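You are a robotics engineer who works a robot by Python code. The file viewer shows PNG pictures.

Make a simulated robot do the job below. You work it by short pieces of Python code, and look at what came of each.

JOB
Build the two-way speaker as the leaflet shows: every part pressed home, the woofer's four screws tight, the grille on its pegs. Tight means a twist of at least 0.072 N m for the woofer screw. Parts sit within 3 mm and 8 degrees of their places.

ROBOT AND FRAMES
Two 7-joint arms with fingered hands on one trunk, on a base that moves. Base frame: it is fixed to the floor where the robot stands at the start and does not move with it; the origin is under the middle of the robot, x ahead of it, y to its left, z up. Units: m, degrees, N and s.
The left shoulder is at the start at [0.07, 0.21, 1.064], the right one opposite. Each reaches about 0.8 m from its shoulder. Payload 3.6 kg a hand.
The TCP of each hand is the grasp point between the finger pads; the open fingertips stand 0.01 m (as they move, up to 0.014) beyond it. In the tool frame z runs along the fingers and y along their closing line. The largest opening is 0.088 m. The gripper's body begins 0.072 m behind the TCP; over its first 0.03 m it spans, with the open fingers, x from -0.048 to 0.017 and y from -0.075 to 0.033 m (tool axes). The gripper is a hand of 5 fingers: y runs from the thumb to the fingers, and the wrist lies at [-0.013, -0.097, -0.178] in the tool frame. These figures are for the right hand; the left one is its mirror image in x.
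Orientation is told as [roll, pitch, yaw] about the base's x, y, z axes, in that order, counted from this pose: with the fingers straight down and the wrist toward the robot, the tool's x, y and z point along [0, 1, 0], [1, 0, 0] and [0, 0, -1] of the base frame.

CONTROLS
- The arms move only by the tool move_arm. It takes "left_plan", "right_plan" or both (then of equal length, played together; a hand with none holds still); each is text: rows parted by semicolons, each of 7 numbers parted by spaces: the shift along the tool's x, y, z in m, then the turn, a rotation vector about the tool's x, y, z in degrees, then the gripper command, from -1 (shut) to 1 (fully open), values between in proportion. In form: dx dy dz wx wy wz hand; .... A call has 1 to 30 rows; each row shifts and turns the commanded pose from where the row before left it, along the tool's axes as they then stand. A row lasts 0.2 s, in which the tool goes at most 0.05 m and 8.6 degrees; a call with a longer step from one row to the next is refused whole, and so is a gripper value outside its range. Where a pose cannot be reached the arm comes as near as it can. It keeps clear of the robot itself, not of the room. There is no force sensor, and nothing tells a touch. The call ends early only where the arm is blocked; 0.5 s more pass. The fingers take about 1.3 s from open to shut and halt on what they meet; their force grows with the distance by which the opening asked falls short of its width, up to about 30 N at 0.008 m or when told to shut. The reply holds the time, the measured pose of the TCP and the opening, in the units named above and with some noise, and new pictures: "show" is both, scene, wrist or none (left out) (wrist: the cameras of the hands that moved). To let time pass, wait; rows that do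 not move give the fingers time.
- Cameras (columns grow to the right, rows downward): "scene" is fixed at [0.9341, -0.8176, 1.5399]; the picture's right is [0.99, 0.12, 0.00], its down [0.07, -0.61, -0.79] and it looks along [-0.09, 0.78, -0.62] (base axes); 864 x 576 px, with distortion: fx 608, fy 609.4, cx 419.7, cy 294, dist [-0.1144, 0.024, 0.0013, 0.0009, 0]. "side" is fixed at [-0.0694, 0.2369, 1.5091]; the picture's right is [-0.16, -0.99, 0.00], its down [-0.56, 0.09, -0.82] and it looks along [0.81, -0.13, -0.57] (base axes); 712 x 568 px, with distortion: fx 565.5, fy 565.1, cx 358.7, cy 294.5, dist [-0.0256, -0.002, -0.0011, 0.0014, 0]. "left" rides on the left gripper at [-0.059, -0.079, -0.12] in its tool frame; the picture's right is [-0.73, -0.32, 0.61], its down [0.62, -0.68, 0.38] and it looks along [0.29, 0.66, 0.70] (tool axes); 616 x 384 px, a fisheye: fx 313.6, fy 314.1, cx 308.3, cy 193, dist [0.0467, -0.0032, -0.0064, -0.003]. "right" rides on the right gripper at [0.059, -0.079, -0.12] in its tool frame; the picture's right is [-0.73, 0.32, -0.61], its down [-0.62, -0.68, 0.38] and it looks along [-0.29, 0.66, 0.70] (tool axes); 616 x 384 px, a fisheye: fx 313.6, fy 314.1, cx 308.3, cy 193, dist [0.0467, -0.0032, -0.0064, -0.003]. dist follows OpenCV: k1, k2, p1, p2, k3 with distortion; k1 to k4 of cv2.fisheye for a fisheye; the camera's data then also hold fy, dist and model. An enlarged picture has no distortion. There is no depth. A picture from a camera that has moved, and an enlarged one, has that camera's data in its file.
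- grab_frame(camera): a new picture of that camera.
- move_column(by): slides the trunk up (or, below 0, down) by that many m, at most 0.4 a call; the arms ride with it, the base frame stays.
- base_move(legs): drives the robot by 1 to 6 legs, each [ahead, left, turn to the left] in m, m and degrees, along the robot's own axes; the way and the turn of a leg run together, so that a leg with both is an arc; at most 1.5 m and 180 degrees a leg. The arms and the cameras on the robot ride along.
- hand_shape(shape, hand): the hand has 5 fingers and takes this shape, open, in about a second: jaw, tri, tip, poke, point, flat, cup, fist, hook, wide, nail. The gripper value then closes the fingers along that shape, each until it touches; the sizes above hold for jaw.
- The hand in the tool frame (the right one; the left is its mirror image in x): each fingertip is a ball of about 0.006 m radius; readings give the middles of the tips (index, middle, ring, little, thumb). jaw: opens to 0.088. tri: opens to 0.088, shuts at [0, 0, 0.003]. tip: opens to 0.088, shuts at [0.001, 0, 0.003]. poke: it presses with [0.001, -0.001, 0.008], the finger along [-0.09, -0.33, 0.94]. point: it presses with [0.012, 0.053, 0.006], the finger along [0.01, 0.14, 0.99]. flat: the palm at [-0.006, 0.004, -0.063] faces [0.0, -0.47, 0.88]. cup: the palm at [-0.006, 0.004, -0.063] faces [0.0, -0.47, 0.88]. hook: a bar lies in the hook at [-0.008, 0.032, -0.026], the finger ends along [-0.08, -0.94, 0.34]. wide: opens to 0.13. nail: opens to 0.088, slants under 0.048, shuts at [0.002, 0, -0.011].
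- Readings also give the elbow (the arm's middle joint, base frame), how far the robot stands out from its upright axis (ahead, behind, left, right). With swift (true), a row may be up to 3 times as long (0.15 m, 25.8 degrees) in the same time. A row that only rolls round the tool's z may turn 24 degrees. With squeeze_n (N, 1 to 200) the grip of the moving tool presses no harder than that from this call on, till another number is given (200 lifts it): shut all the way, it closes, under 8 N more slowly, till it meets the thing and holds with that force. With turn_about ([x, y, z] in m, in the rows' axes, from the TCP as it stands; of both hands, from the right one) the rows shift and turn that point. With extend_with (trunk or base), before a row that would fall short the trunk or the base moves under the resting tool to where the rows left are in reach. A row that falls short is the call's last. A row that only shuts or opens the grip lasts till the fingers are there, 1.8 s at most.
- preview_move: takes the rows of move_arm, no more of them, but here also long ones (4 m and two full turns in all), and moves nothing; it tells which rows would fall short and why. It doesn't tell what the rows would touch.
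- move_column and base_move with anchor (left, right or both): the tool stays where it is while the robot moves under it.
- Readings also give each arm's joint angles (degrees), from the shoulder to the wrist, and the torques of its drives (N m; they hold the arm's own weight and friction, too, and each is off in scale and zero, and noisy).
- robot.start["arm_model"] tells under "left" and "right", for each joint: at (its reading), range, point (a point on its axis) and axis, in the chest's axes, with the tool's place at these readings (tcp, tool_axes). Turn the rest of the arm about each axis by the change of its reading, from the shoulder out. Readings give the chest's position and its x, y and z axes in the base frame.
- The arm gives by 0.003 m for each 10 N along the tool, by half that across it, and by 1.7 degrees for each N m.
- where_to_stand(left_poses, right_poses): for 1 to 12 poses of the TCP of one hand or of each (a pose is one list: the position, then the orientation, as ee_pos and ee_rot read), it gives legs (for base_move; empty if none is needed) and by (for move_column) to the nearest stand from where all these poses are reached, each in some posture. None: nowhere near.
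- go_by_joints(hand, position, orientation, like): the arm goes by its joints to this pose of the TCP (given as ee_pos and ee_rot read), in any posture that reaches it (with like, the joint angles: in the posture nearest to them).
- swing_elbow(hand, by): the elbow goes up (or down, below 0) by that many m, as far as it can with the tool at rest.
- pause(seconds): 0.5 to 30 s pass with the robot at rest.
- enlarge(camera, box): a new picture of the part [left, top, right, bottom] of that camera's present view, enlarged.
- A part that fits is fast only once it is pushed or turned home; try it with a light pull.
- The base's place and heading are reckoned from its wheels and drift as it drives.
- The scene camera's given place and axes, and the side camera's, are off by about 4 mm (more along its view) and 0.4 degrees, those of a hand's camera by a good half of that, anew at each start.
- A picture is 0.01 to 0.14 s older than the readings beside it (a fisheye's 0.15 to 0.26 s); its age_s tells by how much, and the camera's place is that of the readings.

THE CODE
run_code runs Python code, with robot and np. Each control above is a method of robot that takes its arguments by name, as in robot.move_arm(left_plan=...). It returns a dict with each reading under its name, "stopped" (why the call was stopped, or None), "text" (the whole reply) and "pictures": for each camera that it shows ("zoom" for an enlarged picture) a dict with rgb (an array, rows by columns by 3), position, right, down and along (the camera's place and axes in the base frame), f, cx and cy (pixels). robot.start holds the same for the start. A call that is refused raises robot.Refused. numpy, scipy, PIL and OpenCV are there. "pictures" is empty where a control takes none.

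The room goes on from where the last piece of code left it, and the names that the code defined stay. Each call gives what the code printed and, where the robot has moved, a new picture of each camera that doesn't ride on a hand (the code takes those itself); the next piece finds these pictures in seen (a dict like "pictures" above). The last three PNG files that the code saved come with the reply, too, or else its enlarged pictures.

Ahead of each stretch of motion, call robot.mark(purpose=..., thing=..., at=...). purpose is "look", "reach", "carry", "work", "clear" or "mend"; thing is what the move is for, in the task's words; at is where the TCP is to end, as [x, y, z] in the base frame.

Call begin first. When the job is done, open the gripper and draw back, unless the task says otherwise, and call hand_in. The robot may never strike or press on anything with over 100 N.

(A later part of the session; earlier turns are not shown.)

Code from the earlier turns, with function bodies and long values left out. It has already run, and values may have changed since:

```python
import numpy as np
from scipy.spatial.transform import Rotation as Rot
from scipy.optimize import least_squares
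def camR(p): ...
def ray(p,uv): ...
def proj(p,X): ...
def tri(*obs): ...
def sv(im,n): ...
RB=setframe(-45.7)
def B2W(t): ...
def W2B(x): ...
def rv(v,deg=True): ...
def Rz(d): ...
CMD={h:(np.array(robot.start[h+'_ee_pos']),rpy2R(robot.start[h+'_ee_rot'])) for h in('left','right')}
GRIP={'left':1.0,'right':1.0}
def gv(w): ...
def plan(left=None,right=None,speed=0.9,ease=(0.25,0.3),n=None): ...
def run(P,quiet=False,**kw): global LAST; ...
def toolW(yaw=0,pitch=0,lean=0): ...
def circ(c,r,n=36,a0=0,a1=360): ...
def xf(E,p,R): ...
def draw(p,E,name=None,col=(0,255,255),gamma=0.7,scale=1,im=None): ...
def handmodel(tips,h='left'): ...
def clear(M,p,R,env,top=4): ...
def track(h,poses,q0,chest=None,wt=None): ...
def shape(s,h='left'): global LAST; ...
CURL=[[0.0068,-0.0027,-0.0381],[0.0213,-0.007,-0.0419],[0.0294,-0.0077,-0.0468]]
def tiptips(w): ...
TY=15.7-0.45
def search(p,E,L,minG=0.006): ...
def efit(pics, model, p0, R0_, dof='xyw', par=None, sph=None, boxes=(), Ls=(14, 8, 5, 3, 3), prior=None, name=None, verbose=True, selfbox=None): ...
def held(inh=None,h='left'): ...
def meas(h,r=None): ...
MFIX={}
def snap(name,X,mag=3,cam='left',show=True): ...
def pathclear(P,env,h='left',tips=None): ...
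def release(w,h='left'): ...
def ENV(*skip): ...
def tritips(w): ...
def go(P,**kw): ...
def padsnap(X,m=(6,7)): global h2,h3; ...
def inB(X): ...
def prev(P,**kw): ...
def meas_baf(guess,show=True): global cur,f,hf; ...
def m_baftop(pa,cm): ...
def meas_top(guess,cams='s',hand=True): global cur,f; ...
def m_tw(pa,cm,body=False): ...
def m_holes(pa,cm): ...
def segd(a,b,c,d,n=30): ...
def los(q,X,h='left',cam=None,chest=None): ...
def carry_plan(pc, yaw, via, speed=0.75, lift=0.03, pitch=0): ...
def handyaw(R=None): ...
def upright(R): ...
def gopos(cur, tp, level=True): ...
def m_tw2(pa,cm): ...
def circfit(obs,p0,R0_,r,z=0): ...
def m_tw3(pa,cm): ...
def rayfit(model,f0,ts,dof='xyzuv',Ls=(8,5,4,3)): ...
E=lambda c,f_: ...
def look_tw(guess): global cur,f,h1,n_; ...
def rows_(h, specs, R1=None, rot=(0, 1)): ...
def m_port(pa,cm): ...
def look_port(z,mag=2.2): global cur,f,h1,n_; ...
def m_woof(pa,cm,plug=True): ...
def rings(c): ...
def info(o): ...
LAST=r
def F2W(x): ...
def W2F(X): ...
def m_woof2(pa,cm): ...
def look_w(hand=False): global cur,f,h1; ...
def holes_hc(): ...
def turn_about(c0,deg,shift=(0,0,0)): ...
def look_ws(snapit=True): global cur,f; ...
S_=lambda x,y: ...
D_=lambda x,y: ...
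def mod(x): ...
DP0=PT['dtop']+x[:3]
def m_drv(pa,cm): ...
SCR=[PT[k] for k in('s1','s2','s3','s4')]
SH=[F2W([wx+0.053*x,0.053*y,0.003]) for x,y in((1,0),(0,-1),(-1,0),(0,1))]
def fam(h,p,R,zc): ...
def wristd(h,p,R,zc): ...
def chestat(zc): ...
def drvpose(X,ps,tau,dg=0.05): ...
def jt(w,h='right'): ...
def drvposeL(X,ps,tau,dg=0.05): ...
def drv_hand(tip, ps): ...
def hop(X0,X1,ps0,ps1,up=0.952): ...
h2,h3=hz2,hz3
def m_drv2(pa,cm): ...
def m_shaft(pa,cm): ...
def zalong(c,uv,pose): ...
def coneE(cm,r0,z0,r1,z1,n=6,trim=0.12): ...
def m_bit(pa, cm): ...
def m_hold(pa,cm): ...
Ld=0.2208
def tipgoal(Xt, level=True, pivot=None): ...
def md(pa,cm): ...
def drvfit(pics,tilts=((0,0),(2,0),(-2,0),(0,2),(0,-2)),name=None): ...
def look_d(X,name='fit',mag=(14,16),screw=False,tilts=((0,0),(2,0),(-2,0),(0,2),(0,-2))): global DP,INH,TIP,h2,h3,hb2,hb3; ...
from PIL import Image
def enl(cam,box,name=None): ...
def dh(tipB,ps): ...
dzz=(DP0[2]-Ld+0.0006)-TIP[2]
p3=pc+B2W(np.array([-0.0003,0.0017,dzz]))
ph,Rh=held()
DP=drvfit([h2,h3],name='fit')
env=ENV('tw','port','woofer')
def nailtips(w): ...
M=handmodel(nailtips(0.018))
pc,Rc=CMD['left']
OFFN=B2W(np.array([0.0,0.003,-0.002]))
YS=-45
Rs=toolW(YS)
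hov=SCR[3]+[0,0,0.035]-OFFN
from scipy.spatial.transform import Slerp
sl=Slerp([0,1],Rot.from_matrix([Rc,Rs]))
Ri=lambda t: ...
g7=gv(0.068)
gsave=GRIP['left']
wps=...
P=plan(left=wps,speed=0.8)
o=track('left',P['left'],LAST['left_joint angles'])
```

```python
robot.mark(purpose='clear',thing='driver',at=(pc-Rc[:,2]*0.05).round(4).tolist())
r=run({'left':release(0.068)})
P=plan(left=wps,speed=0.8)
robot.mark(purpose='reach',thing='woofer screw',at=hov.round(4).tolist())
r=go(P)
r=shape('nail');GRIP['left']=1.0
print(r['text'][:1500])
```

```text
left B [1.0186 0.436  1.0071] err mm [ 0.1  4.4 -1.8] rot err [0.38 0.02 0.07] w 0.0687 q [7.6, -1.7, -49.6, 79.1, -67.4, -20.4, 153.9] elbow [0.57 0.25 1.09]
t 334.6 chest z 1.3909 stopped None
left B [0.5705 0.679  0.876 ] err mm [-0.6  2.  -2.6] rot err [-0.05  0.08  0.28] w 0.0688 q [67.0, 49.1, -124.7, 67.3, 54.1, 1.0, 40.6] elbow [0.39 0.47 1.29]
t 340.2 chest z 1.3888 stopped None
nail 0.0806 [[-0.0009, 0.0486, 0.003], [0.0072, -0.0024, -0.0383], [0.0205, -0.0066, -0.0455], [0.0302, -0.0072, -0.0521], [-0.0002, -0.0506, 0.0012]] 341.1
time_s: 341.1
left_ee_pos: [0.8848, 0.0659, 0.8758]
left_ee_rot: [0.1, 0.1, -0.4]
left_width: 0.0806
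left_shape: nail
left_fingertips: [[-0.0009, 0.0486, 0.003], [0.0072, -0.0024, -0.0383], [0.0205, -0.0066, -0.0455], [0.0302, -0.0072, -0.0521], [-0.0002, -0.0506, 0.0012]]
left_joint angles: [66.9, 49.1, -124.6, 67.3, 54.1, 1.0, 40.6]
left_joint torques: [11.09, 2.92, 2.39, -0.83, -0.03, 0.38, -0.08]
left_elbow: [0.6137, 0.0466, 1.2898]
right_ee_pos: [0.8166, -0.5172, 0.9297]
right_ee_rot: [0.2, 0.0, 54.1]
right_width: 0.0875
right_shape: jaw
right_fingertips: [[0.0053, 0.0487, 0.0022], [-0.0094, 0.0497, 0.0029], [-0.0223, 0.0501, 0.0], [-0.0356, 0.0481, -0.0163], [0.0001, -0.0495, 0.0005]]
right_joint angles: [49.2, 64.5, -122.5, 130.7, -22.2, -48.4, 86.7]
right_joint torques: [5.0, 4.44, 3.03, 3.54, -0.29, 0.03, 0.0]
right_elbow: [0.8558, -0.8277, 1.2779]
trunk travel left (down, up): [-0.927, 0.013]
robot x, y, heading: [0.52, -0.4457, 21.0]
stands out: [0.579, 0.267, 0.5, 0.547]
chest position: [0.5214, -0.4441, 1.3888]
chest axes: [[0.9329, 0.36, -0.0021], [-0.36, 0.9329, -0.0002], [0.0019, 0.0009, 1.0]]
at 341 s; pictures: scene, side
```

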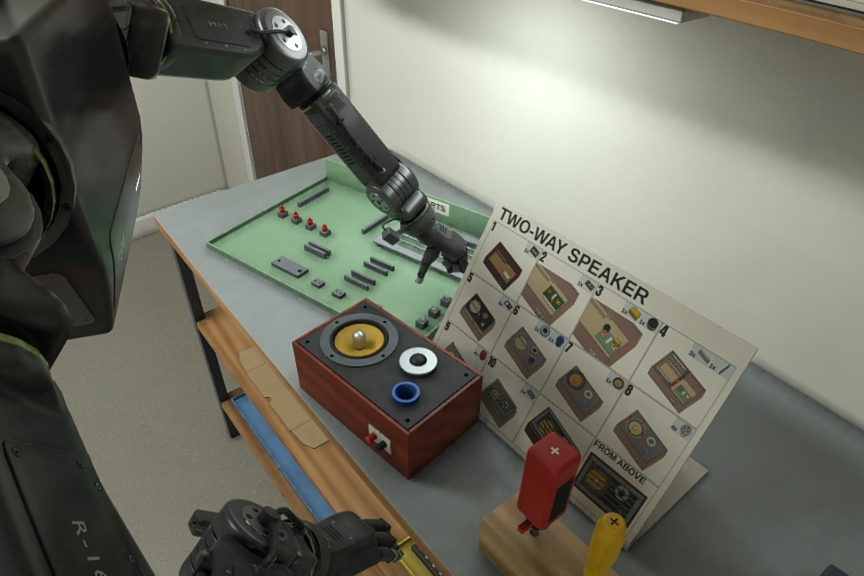

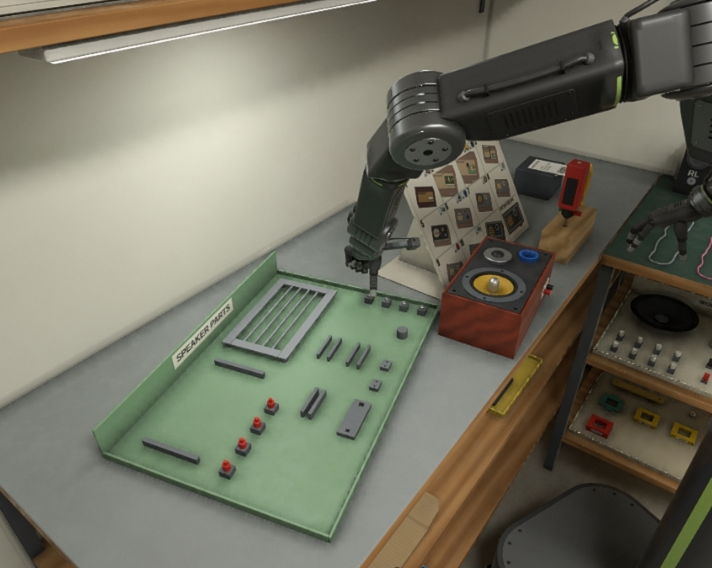

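```python
OFFN=meas('left')[0]-CMD['left'][0]
t1=SCR[3]+[0,0,0.007]-OFFN
P=plan(left=[(t1+[0,0,0.009],Rs,gv(0.022)),(t1,Rs,gv(0.017))],n=7,ease=(0.15,0.2))
print([round((x[2]+1)*44,1) for x in P['left']],[round(x[0][2],4) for x in P['left']])
r=run(P);print(r['left_fingertips'],r['left_width'])
ph,Rh=meas('left')
padsnap(SCR[3]+[0,0,0.008],(14,16));h1=snap('h1',SCR[3]+[0,0,0.008],5,'left',show=False)
def three(name='fit',Ef=None,sc=(0.9,0.75,0.9)):
    ims=[draw(c,Ef(c),scale=s) if Ef else np.array(Image.fromarray(c['rgb']).resize((int(c['rgb'].shape[1]*s),int(c['rgb'].shape[0]*s)))) for c,s in zip((h2,h3,h1),sc)]
    H=max(i.shape[0] for i in ims);sv(np.hstack([np.pad(i,((0,H-i.shape[0]),(0,0),(0,0))) for i in ims]),name+'.png')
three()
```

```text
[np.float64(77.2), np.float64(61.4), np.float64(45.5), np.float64(29.6), np.float64(20.7), np.float64(18.3), np.float64(17.0)] [np.float64(0.8756), np.float64(0.8713), np.float64(0.8669), np.float64(0.8625), np.float64(0.8581), np.float64(0.8537), np.float64(0.8514)]
left B [0.5707 0.6799 0.848 ] err mm [-0.9  1.9 -3.4] rot err [-0.05  0.08  0.31] w 0.0198 q [63.2, 44.4, -126.1, 59.4, 55.0, 5.3, 42.2] elbow [0.42 0.47 1.27]
t 345.0 chest z 1.3888 stopped None
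[[-0.0028, 0.0158, -0.0095], [0.0068, -0.0032, -0.0387], [0.0207, -0.0058, -0.0472], [0.0319, -0.007, -0.0527], [-0.0022, -0.0167, -0.0128]] 0.0198
at 345 s; pictures: scene, side, fit.png
```

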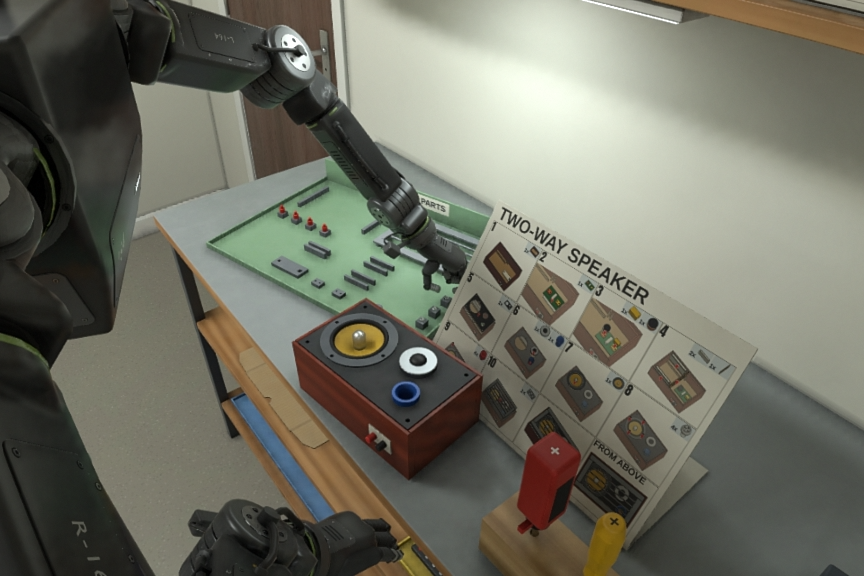

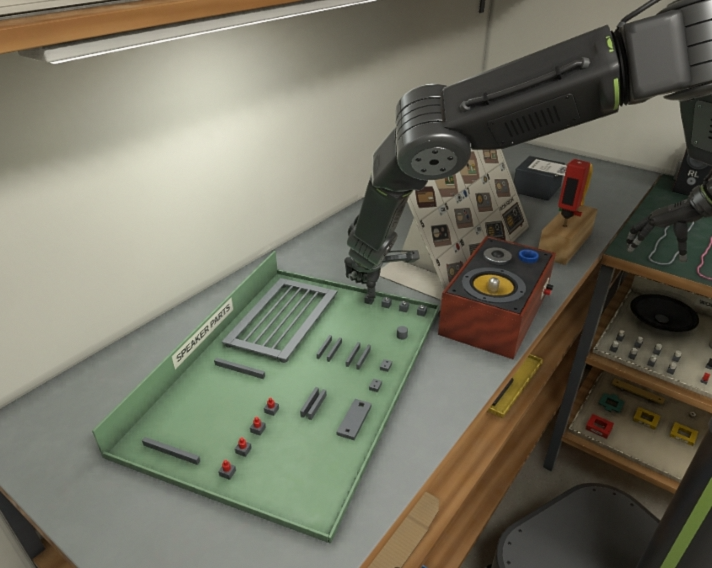

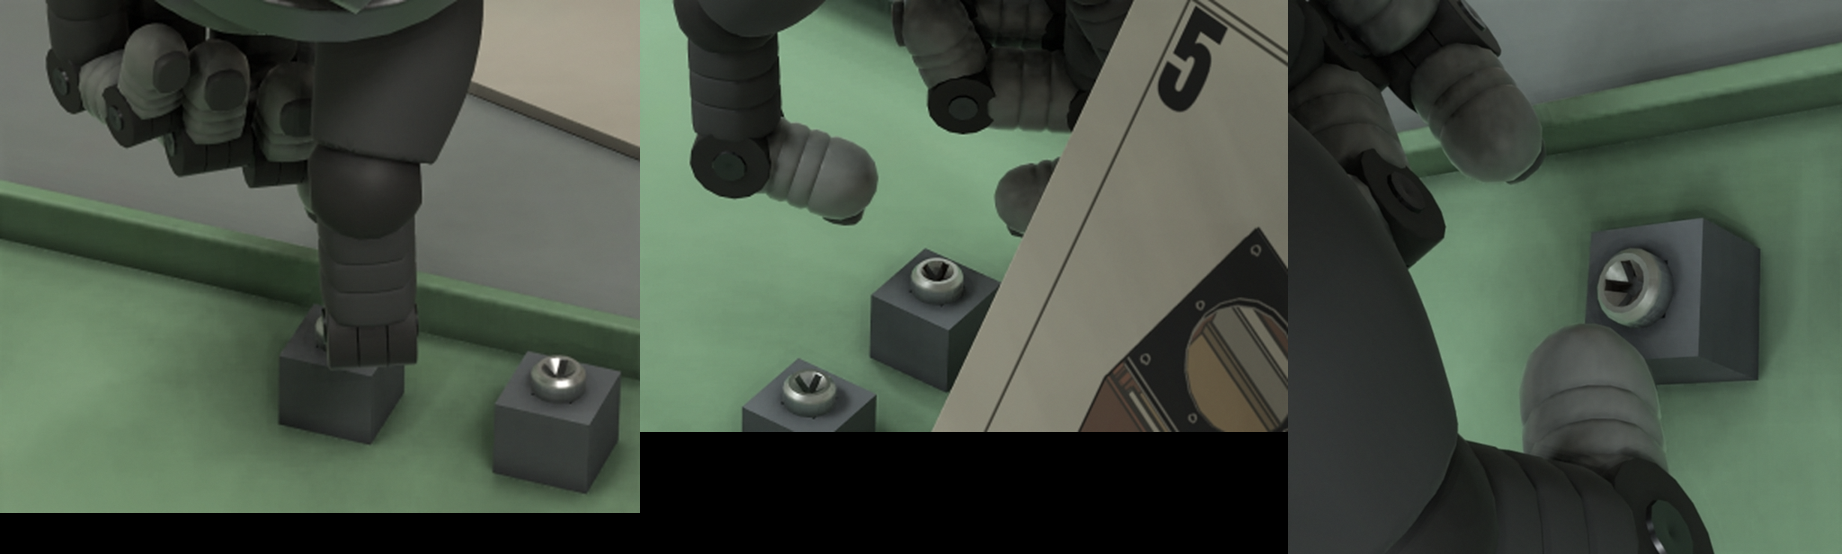

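```python
print(MFIX.keys())
ph,Rh=meas('left');ft=np.array(LAST['left_fingertips'])
def ballE(c,X,r,n=24):
    d=X-c['position'];d/=np.linalg.norm(d);a=np.cross(d,[0,0,1.]);a/=np.linalg.norm(a);b=np.cross(d,a)
    t=np.linspace(0,2*np.pi,n,endpoint=False)
    return np.hstack([X+r*(np.outer(np.cos(t),a)+np.outer(np.sin(t),b)),-np.outer(np.sin(t),a)+np.outer(np.cos(t),b)])
h3=snap('h3',SCR[3]+[0,0,0.008],22,'scene',show=False);h1=snap('h1',SCR[3]+[0,0,0.008],6,'left',show=False)
Ef=lambda c:np.vstack([ballE(c,ph+Rh@ft[0],0.006),ballE(c,ph+Rh@ft[4],0.0065),xf(circ((0,0,0),0.0028,16),SCR[3],RB)])
a=draw(h3,Ef(h3),scale=1.1);b=draw(h1,Ef(h1),scale=1.03);H=min(a.shape[0],b.shape[0]);sv(np.hstack([a[:H],b[:H]]),'fit.png');print(a.shape,b.shape,h3['rgb'].shape,h1['rgb'].shape)
```

```text
dict_keys([])
(634, 950, 3) (634, 634, 3) (576, 864, 3) (616, 616, 3)
at 345 s; pictures: fit.png
```

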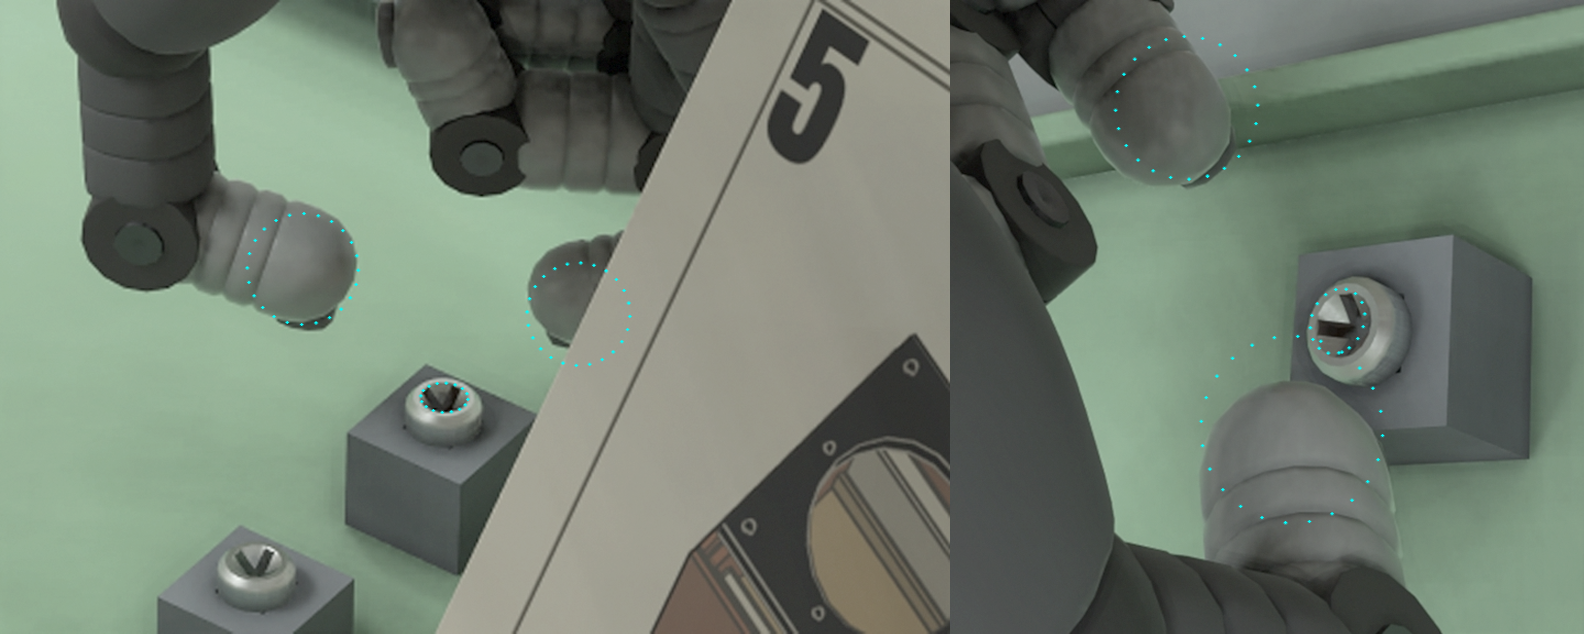

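```python
RT=RB@Rz(TY)
def camfix(c,X,R=None,model=None,Ls=(10,6,4,3)):
    # turn the camera a little so that the known holder is seen where it is
    R=RT if R is None else R;model=model or m_hold
    f_=efit([c],model,X,R,'xy',Ls=Ls,verbose=False);a=X-c['position'];b=f_[0]-c['position'];a/=np.linalg.norm(a);b/=np.linalg.norm(b)
    D=rv(np.cross(b,a),False);q=dict(c)
    for k in('right','down','along'): q[k]=D@c[k]
    print('camfix mm',np.round(W2B(f_[0]-X)*1000,2));return q
h1c=camfix(h1,SCR[3]);h3c=camfix(h3,SCR[3])
def tipfit(pics,X0,r0,dirv,Ls=(14,8,5,3),lim=0.15,masks=None):
    x=np.r_[X0,r0]
    for L in Ls:
        T=[]
        for k,c in enumerate(pics):
            E=ballE(c,x[:3],x[3],40);keep=((E[:,:3]-x[:3])@dirv/x[3]>lim)
            if masks and masks[k] is not None: keep&=masks[k](proj(c,E[:,:3]))
            tg,n,ok=search(c,E,L);T.append((tg,n,ok&keep))
        def f(y): return np.concatenate([((proj(c,ballE(c,y[:3],y[3],40)[:,:3])-tg)*n).sum(1)[ok] for c,(tg,n,ok) in zip(pics,T)]+[[(y[3]-r0)/0.0003]])
        s=least_squares(f,x,x_scale=0.001,loss='cauchy',f_scale=max(1,L/5));x=s.x
    return x,[int(t[2].sum()) for t in T],np.median(np.abs(s.fun))
u=lambda x,y,s,o=0:((x-o+0.5)/s-0.5,(y+0.5)/s-0.5)
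Xt,e1=tri((h3c,u(300,265,1.1)),(h1c,u(1296,474,1.03,950)));Xi,e2=tri((h3c,u(579,290,1.1)),(h1c,u(1164,118,1.03,950)))
print((Xt-ph)@Rh,e1,(Xi-ph)@Rh,e2)
xt=tipfit([h3c,h1c],Xt,0.0065,Rh@[0,0.9,0.2]);xi=tipfit([h3c,h1c],Xi,0.006,Rh@[0,-0.9,0.2],masks=[lambda U:U[:,0]<515,None])
for x in(xt,xi): print(np.round((x[0][:3]-ph)@Rh*1000,2),round(x[0][3]*1000,2),x[1:], 'rel screw',np.round((x[0][:3]-SCR[3])@Rh*1000,2))
Ef=lambda c:np.vstack([ballE(c,xt[0][:3],xt[0][3]),ballE(c,xi[0][:3],xi[0][3]),xf(m_hold([],(c['position']-SCR[3])@RT),SCR[3],RT)])
a=draw(h3c,Ef(h3c),scale=1.1);b=draw(h1c,Ef(h1c),scale=1.03);H=min(a.shape[0],b.shape[0]);sv(np.hstack([a[:H],b[:H]]),'fit.png')
print('nail thumb',(tri((h3c,u(330,326,1.1)),(h3c,u(330,326,1.1)))[0] if 0 else ''))
for nm,uv in(('thumb nail',u(325,328,1.1)),('index nail',u(552,342,1.1))):
    o_,d_=ray(h3c,uv);n_=Rh[:,0];X_=o_+d_*((( (xt[0][:3]+xi[0][:3])/2-o_)@n_)/(d_@n_));print(nm,np.round((X_-ph)@Rh*1000,2))
```

```text
camfix mm [-0.21 -0.74  0.  ]
camfix mm [ 0.04 -0.08  0.  ]
[ 0.0008 -0.0175 -0.0105] [0.0005 0.0005] [-0.0009  0.0157 -0.0115] [0.0002 0.0002]
[  0.78 -17.75 -10.36] 6.57 ([16, 18], np.float64(0.899891563955742)) rel screw [  1.   -18.03 -16.78]
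[ -1.26  15.55 -11.63] 5.8 ([17, 17], np.float64(0.3311604928122226)) rel screw [ -1.04  15.27 -18.06]
nail thumb 
thumb nail [ -0.24 -13.98  -2.75]
index nail [-0.24 12.82 -3.09]
at 345 s; pictures: fit.png
```

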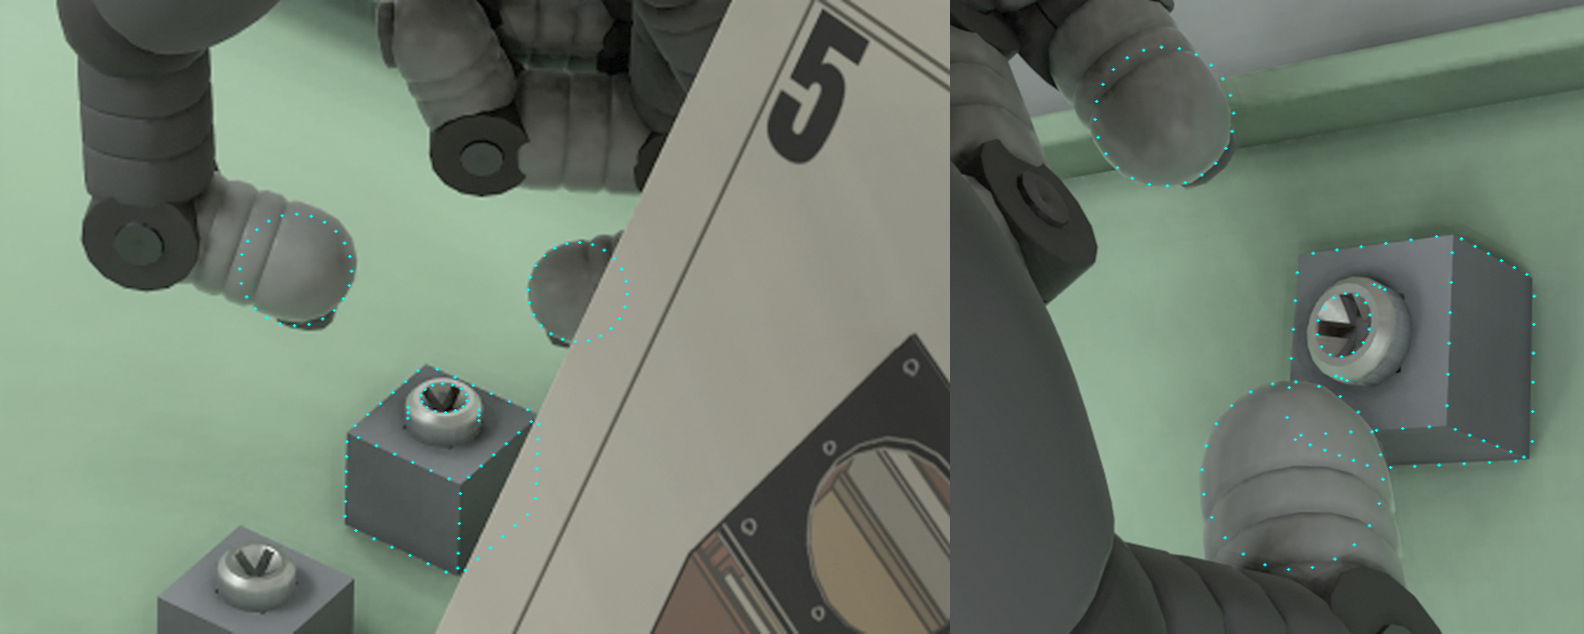

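```python
def look_t(Xs,mag=(22,6),guess=None,holder=True,name='fit'):
    global h1,h3,h1c,h3c,xt,xi
    ph,Rh=meas('left')
    h3=snap('h3',Xs+[0,0,0.003],mag[0],'scene',show=False);h1=snap('h1',Xs+[0,0,0.003],mag[1],'left',show=False)
    h3c=h3;h1c=dict(h1)
    if HFIX is not None:
        D=Rh@HFIX@Rh.T
        for k in('right','down','along'): h1c[k]=D@h1[k]
    gt,gi=guess
    xt=tipfit([h3c,h1c],ph+Rh@gt,0.0065,Rh@[0,0.9,0.0]);xi=tipfit([h3c,h1c],ph+Rh@gi,0.0058,Rh@[0,-0.9,0.0])
    for nm,x in(('thumb',xt),('index',xi)): print(nm,np.round((x[0][:3]-ph)@Rh*1000,2),round(x[0][3]*1000,2),x[1],round(float(x[2]),2),'rel screw',np.round((x[0][:3]-Xs)@Rh*1000,2))
    Ef=lambda c:np.vstack([ballE(c,xt[0][:3],xt[0][3]),ballE(c,xi[0][:3],xi[0][3])]+([xf(m_hold([],(c['position']-Xs)@RT),Xs,RT)] if holder else []))
    a=draw(h3c,Ef(h3c),scale=1.1);b=draw(h1c,Ef(h1c),scale=1.03);H=min(a.shape[0],b.shape[0]);sv(np.hstack([a[:H],b[:H]]),name+'.png')
HFIX=Rh.T@(camR(h1c)@camR(h1).T)@Rh
pc,Rc=CMD['left'];t2=pc+Rc@[0,0.001,0.009]
P=plan(left=[(t2,Rs,gv(0.007))],n=4)
r=run(P);print(r['left_fingertips'],r['left_width'])
look_t(SCR[3],guess=(np.array([0.0005,-0.0125,-0.0105]),np.array([-0.001,0.0105,-0.0115])))
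```

```text
left B [0.5725 0.6811 0.839 ] err mm [ 0.2  2.3 -3.4] rot err [-0.08  0.14  0.36] w 0.0064 q [62.2, 42.2, -127.4, 56.2, 55.2, 7.0, 43.6] elbow [0.42 0.47 1.26]
t 346.5 chest z 1.3888 stopped None
[[-0.0023, 0.0086, -0.0096], [0.007, -0.0044, -0.0403], [0.0218, -0.0055, -0.0466], [0.0292, -0.0073, -0.0524], [-0.0015, -0.0109, -0.0125]] 0.0064
thumb [  0.21 -12.79 -10.75] 6.72 [11, 12] 0.72 rel screw [ -0.06 -10.97  -8.22]
index [ -1.39  11.29 -11.31] 6.54 [8, 10] 0.7 rel screw [-1.66 13.11 -8.78]
at 346 s; pictures: scene, side, fit.png
```

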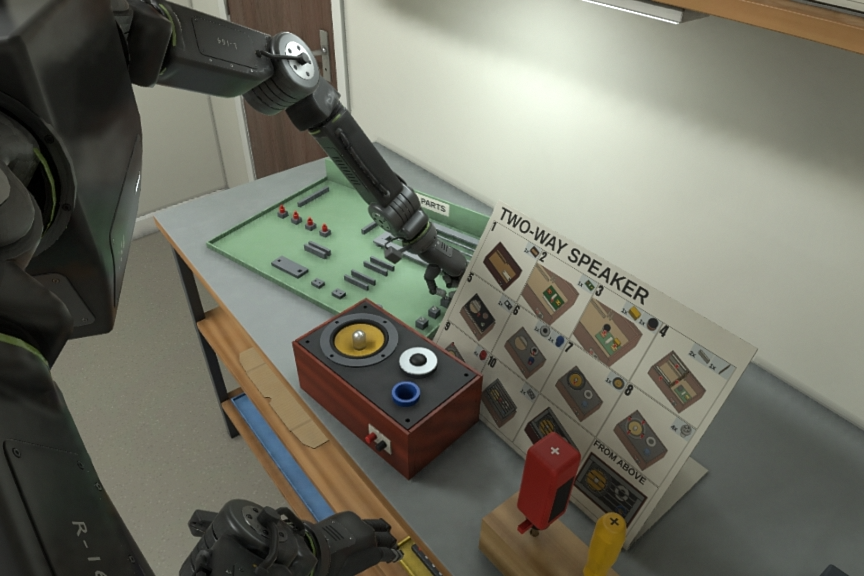

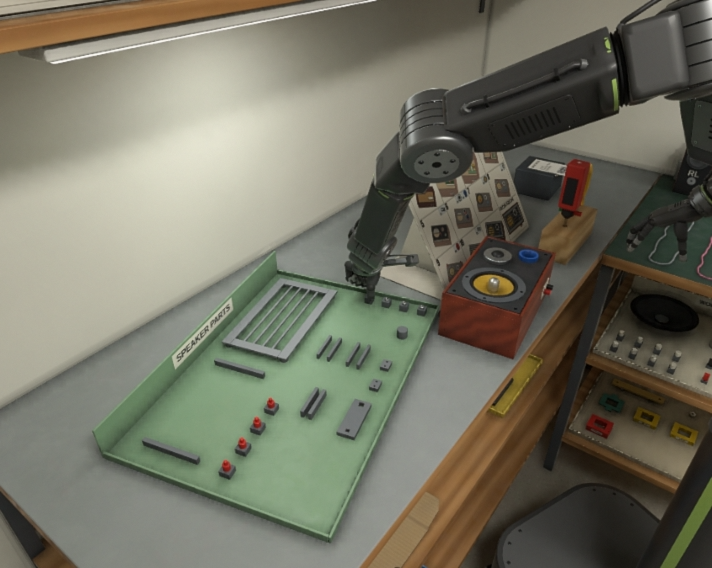

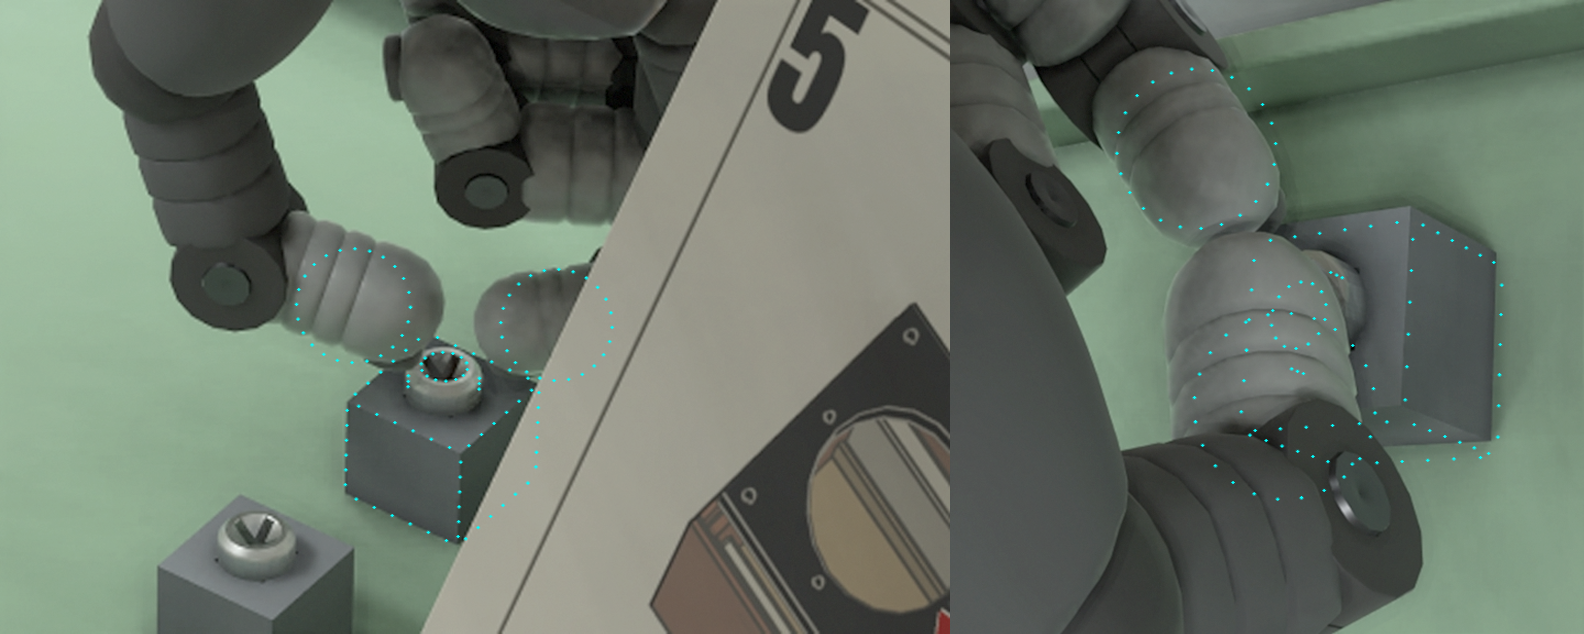

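```python
pc,Rc=CMD['left'];t3=pc+Rc@[0,-0.0015,0.002]
P={'left':[(pc+Rc@[0,-0.0007,0.0],Rs,gv(0.013)),(pc+Rc@[0,-0.0015,0.001],Rs,gv(0.013)),(t3,Rs,gv(0.013))]}
r=run(P);print(r['left_fingertips'],r['left_width'])
def look_n(Xs,mag=(26,7),name='fit',side=False,ex=None):
    global h1,h2,h3
    ph,Rh=meas('left')
    h3=snap('h3',Xs+[0,0,0.001],mag[0],'scene',show=False);h1=snap('h1',Xs+[0,0,0.001],mag[1],'left',show=False)
    D=Rh@HFIX@Rh.T
    for k in('right','down','along'): h1[k]=D@h1[k]
    # a millimetre grid in the pinch plane through the screw's axis
    G=np.array([Xs+Rh[:,1]*y*0.001+[0,0,z*0.001] for y in range(-12,13,2) for z in(-3.9,0,3)]+[Xs+[0,0,z*0.001] for z in range(-14,12)])
    a=draw(h3,G,scale=1.25);b=draw(h1,np.array([Xs+[0,0,z*0.001] for z in range(-4,10)]+[Xs+Rh[:,1]*y*0.001+[0,0,0.003] for y in range(-16,17,2)]),scale=1.17);H=min(a.shape[0],b.shape[0]);sv(np.hstack([a[:H],b[:H]]),name+'.png')
    print('TCP rel screw (tool axes) mm',np.round((ph-Xs)@Rh*1000,2))
look_n(SCR[3])
```

```text
left B [0.5702 0.6802 0.8378] err mm [-1.1  2.5 -2.6] rot err [-0.07  0.14  0.27] w 0.011 q [61.7, 42.3, -127.1, 56.0, 55.2, 7.1, 43.4] elbow [0.42 0.47 1.26]
t 347.9 chest z 1.3888 stopped None
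[[-0.0024, 0.0115, -0.0097], [0.0074, -0.0024, -0.0391], [0.021, -0.0056, -0.0465], [0.0313, -0.0076, -0.0518], [-0.0019, -0.0133, -0.0115]] 0.011
TCP rel screw (tool axes) mm [ 0.8  -0.45  3.79]
at 348 s; pictures: scene, side, fit.png
```

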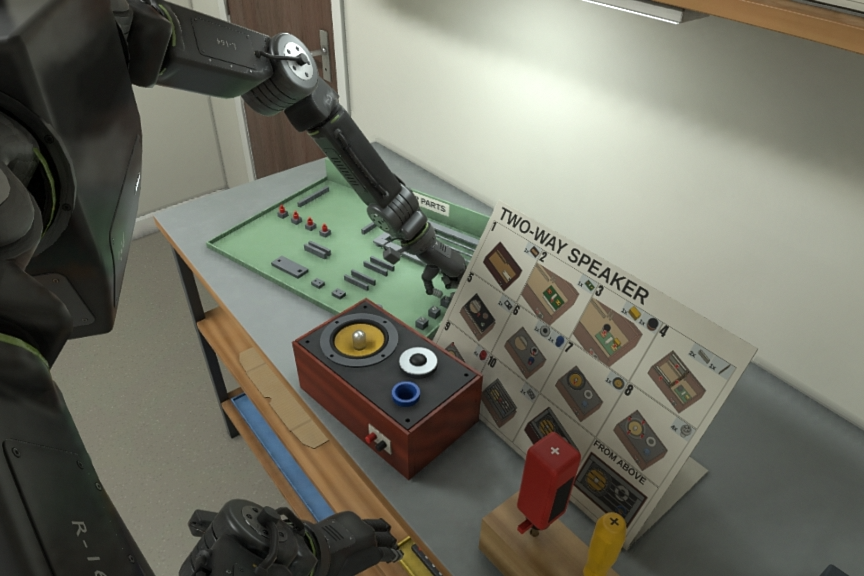

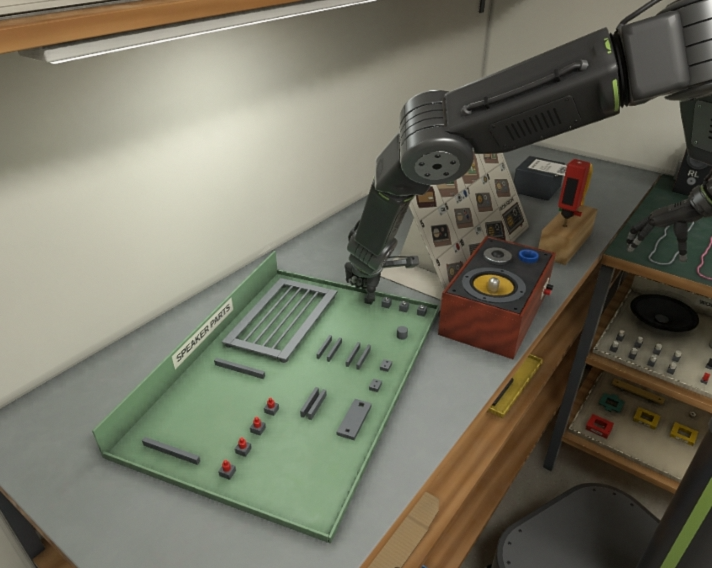

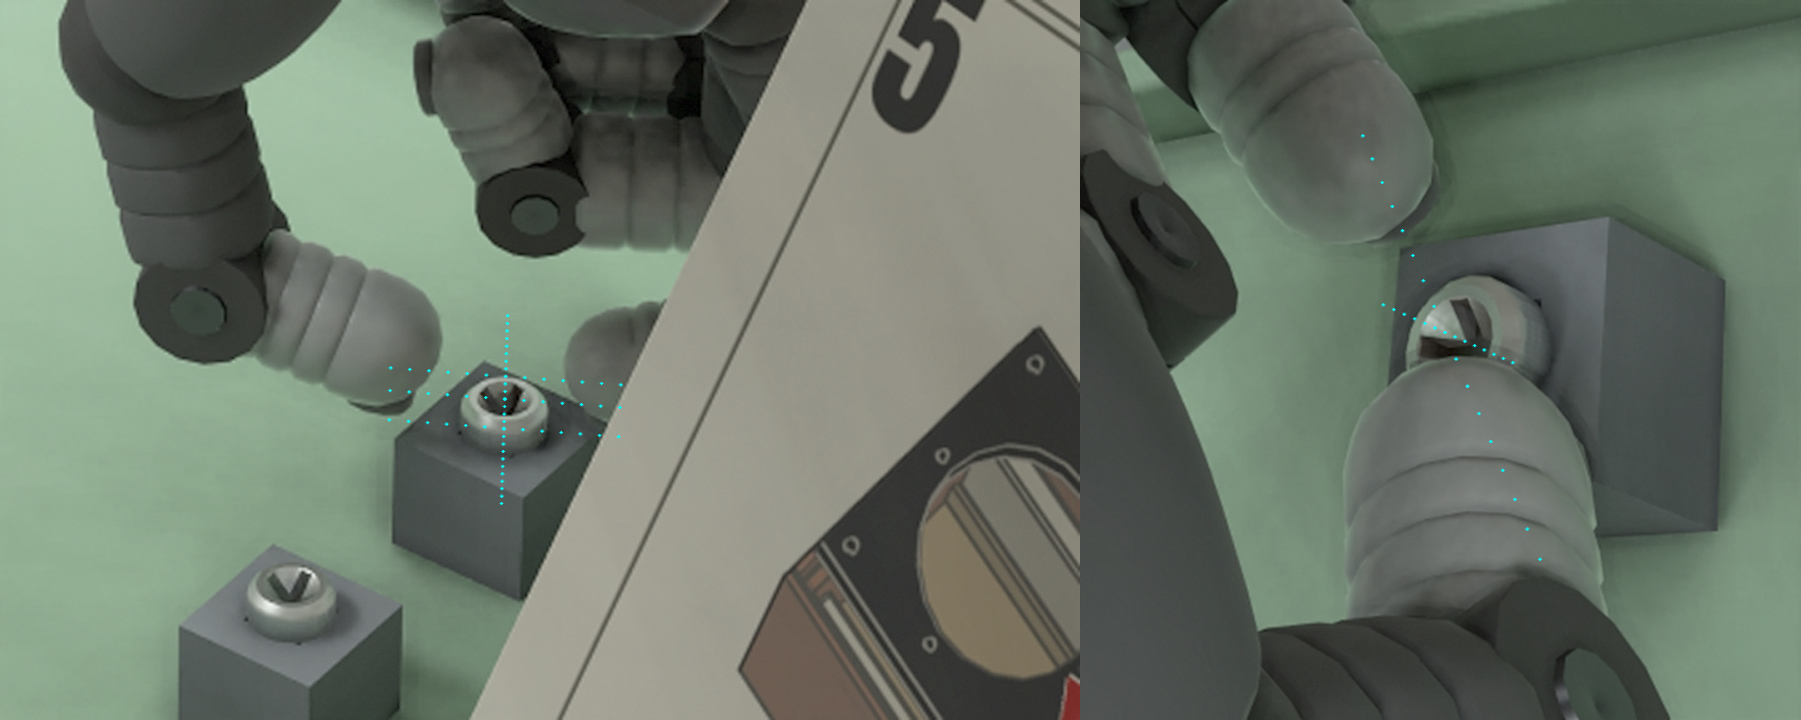

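```python
pc,Rc=CMD['left'];t4=pc+Rc@[0,0,0.0046]
P={'left':[(pc+Rc@[0,0,0.0028],Rs,gv(0.013)),(t4,Rs,gv(0.013))]}
r=run(P);print(r['left_fingertips'],r['left_width'])
look_n(SCR[3])
```

```text
left B [0.5706 0.6802 0.8336] err mm [-0.7  2.5 -2.2] rot err [-0.06  0.12  0.36] w 0.0111 q [61.3, 41.3, -127.9, 54.2, 55.2, 8.2, 44.3] elbow [0.43 0.47 1.25]
t 348.8 chest z 1.3888 stopped None
[[-0.0024, 0.0115, -0.0097], [0.0074, -0.0024, -0.0391], [0.021, -0.0056, -0.0465], [0.0313, -0.0076, -0.0518], [-0.0019, -0.0133, -0.0115]] 0.0111
TCP rel screw (tool axes) mm [ 0.51 -0.13  7.97]
at 349 s; pictures: scene, side, fit.png
```

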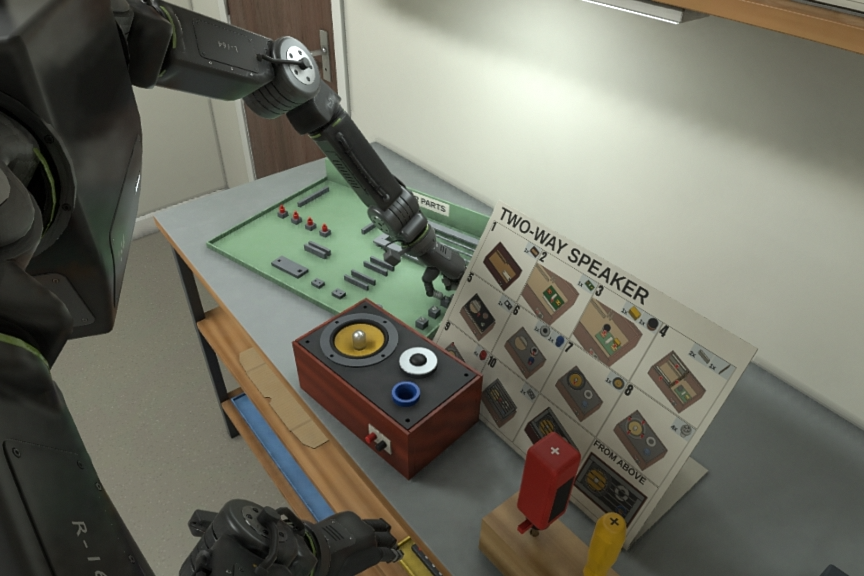

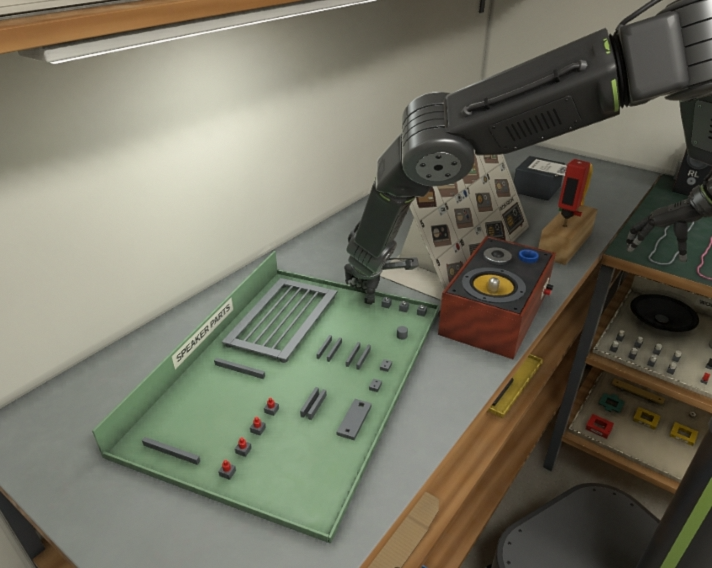

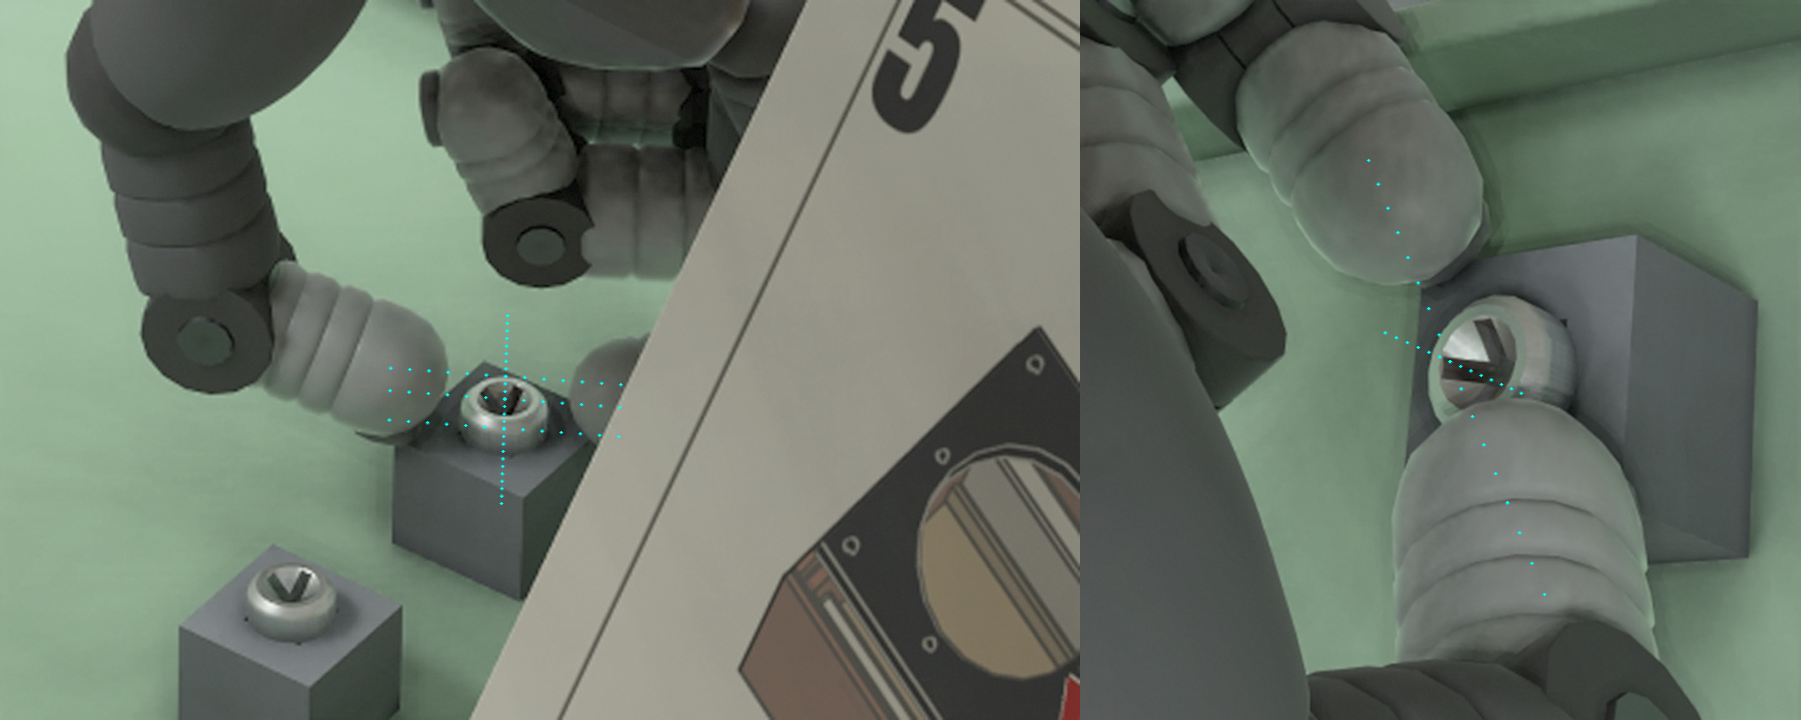

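```python
pc,Rc=CMD['left']
r=run({'left':[(pc,Rc,-1.0)]},squeeze_n=5);GRIP['left']=-1.0;print(r['left_fingertips'],r['left_width'])
look_n(SCR[3])
```

```text
left B [0.5705 0.68   0.8335] err mm [-0.8  2.3 -2.3] rot err [-0.07  0.14  0.36] w 0.0065 q [61.3, 41.3, -127.9, 54.3, 55.2, 8.1, 44.3] elbow [0.43 0.47 1.25]
t 349.8 chest z 1.3887 stopped None
[[-0.0029, 0.0079, -0.0113], [0.0075, -0.0032, -0.0422], [0.0202, -0.0053, -0.049], [0.0295, -0.007, -0.0537], [-0.0023, -0.009, -0.0115]] 0.0065
TCP rel screw (tool axes) mm [ 0.44 -0.32  8.09]
at 350 s; pictures: scene, side, fit.png
```

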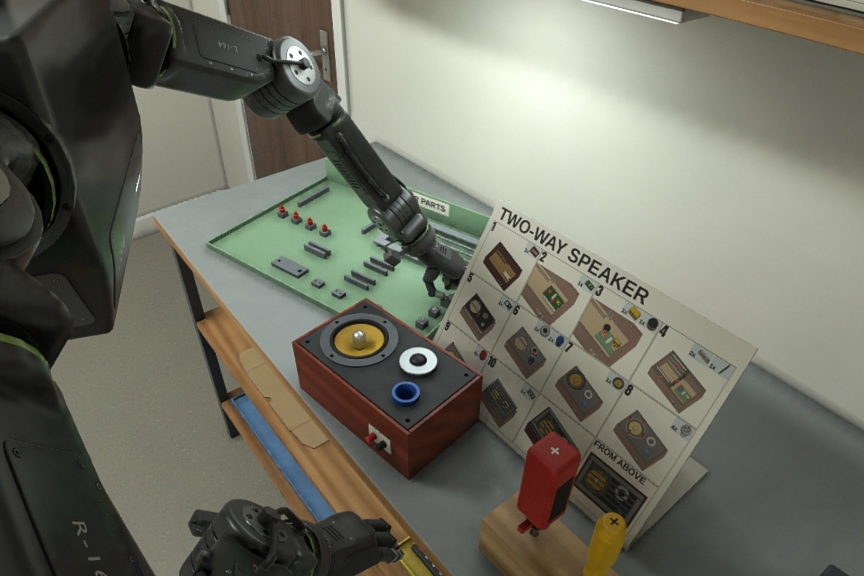

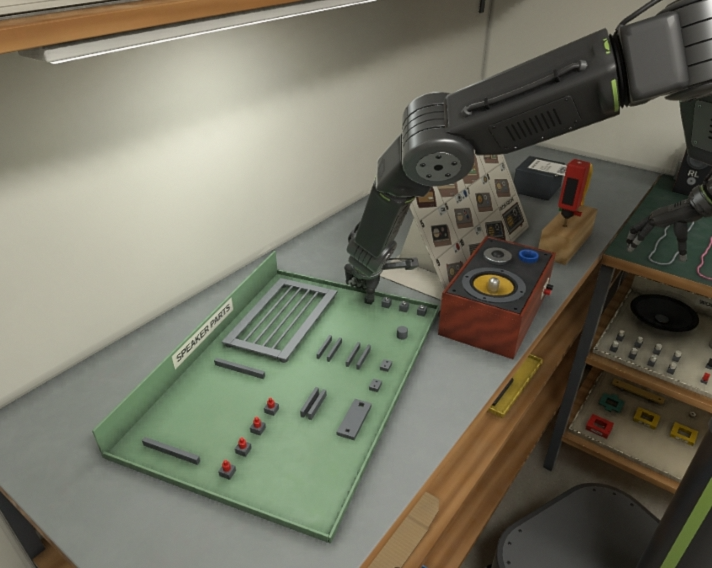

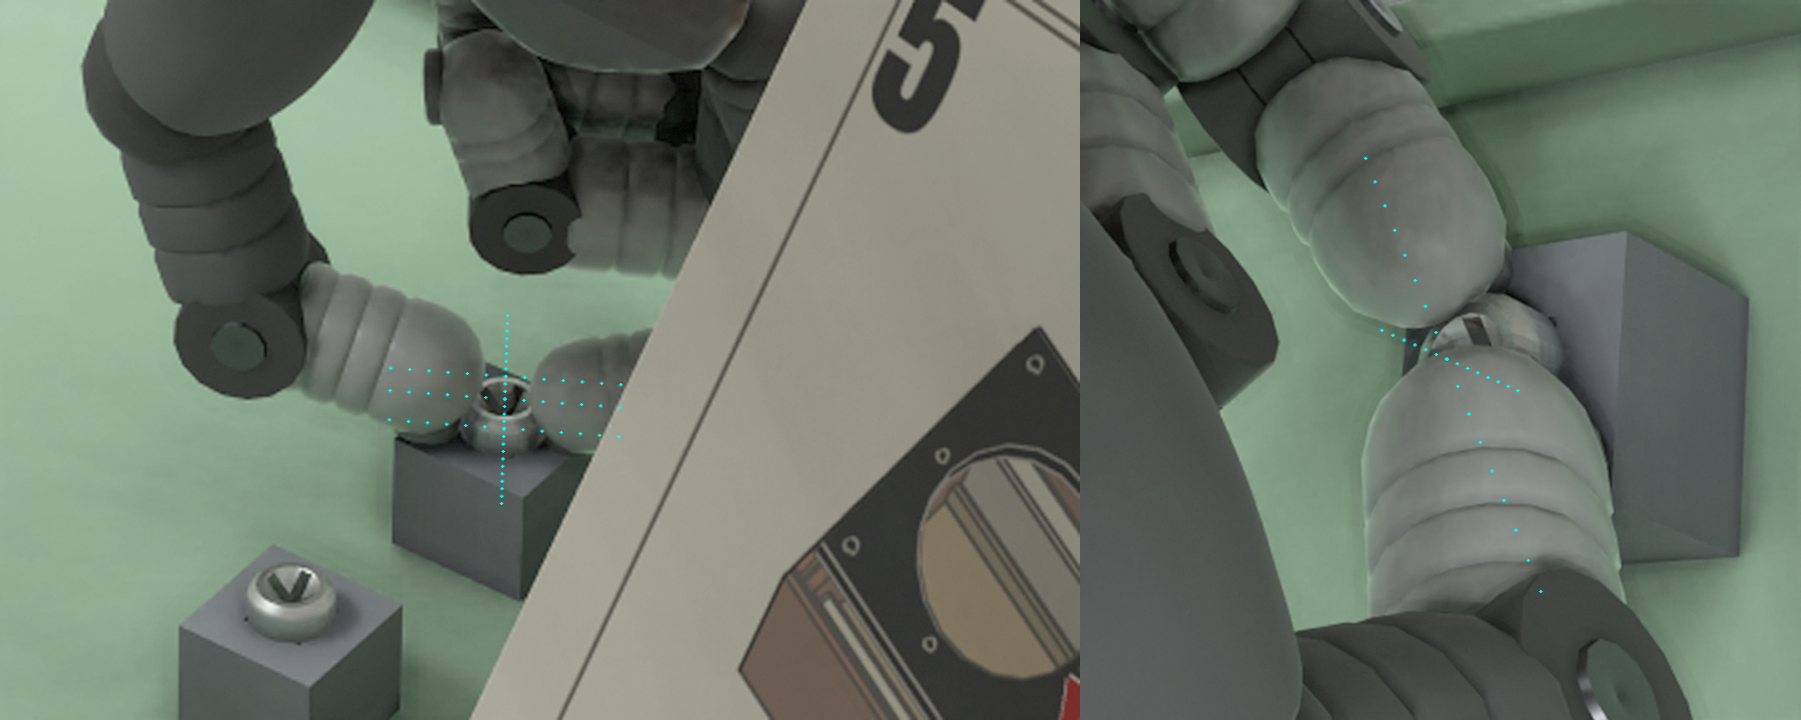

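```python
pc,Rc=CMD['left']
robot.mark(purpose='carry',thing='woofer screw',at=(SH[3]+[0,0,0.002]).round(4).tolist())
r=run({'left':[(pc+[0,0,0.002],Rc,-1.0),(pc+[0,0,0.006],Rc,-1.0)]});print(r['left_fingertips'],r['left_width'])
look_n(SCR[3])
```

```text
left B [0.5711 0.6803 0.84  ] err mm [-0.2  2.5 -1.8] rot err [0.   0.15 0.31] w 0.0057 q [61.9, 42.6, -126.7, 56.5, 55.0, 6.7, 43.2] elbow [0.42 0.47 1.26]
t 350.7 chest z 1.3887 stopped None
[[-0.0029, 0.0079, -0.0113], [0.0067, -0.0031, -0.0485], [0.0206, -0.0051, -0.0534], [0.0316, -0.006, -0.0582], [-0.0023, -0.009, -0.0115]] 0.0057
TCP rel screw (tool axes) mm [0.18 0.22 1.55]
at 351 s; pictures: scene, side, fit.png
```

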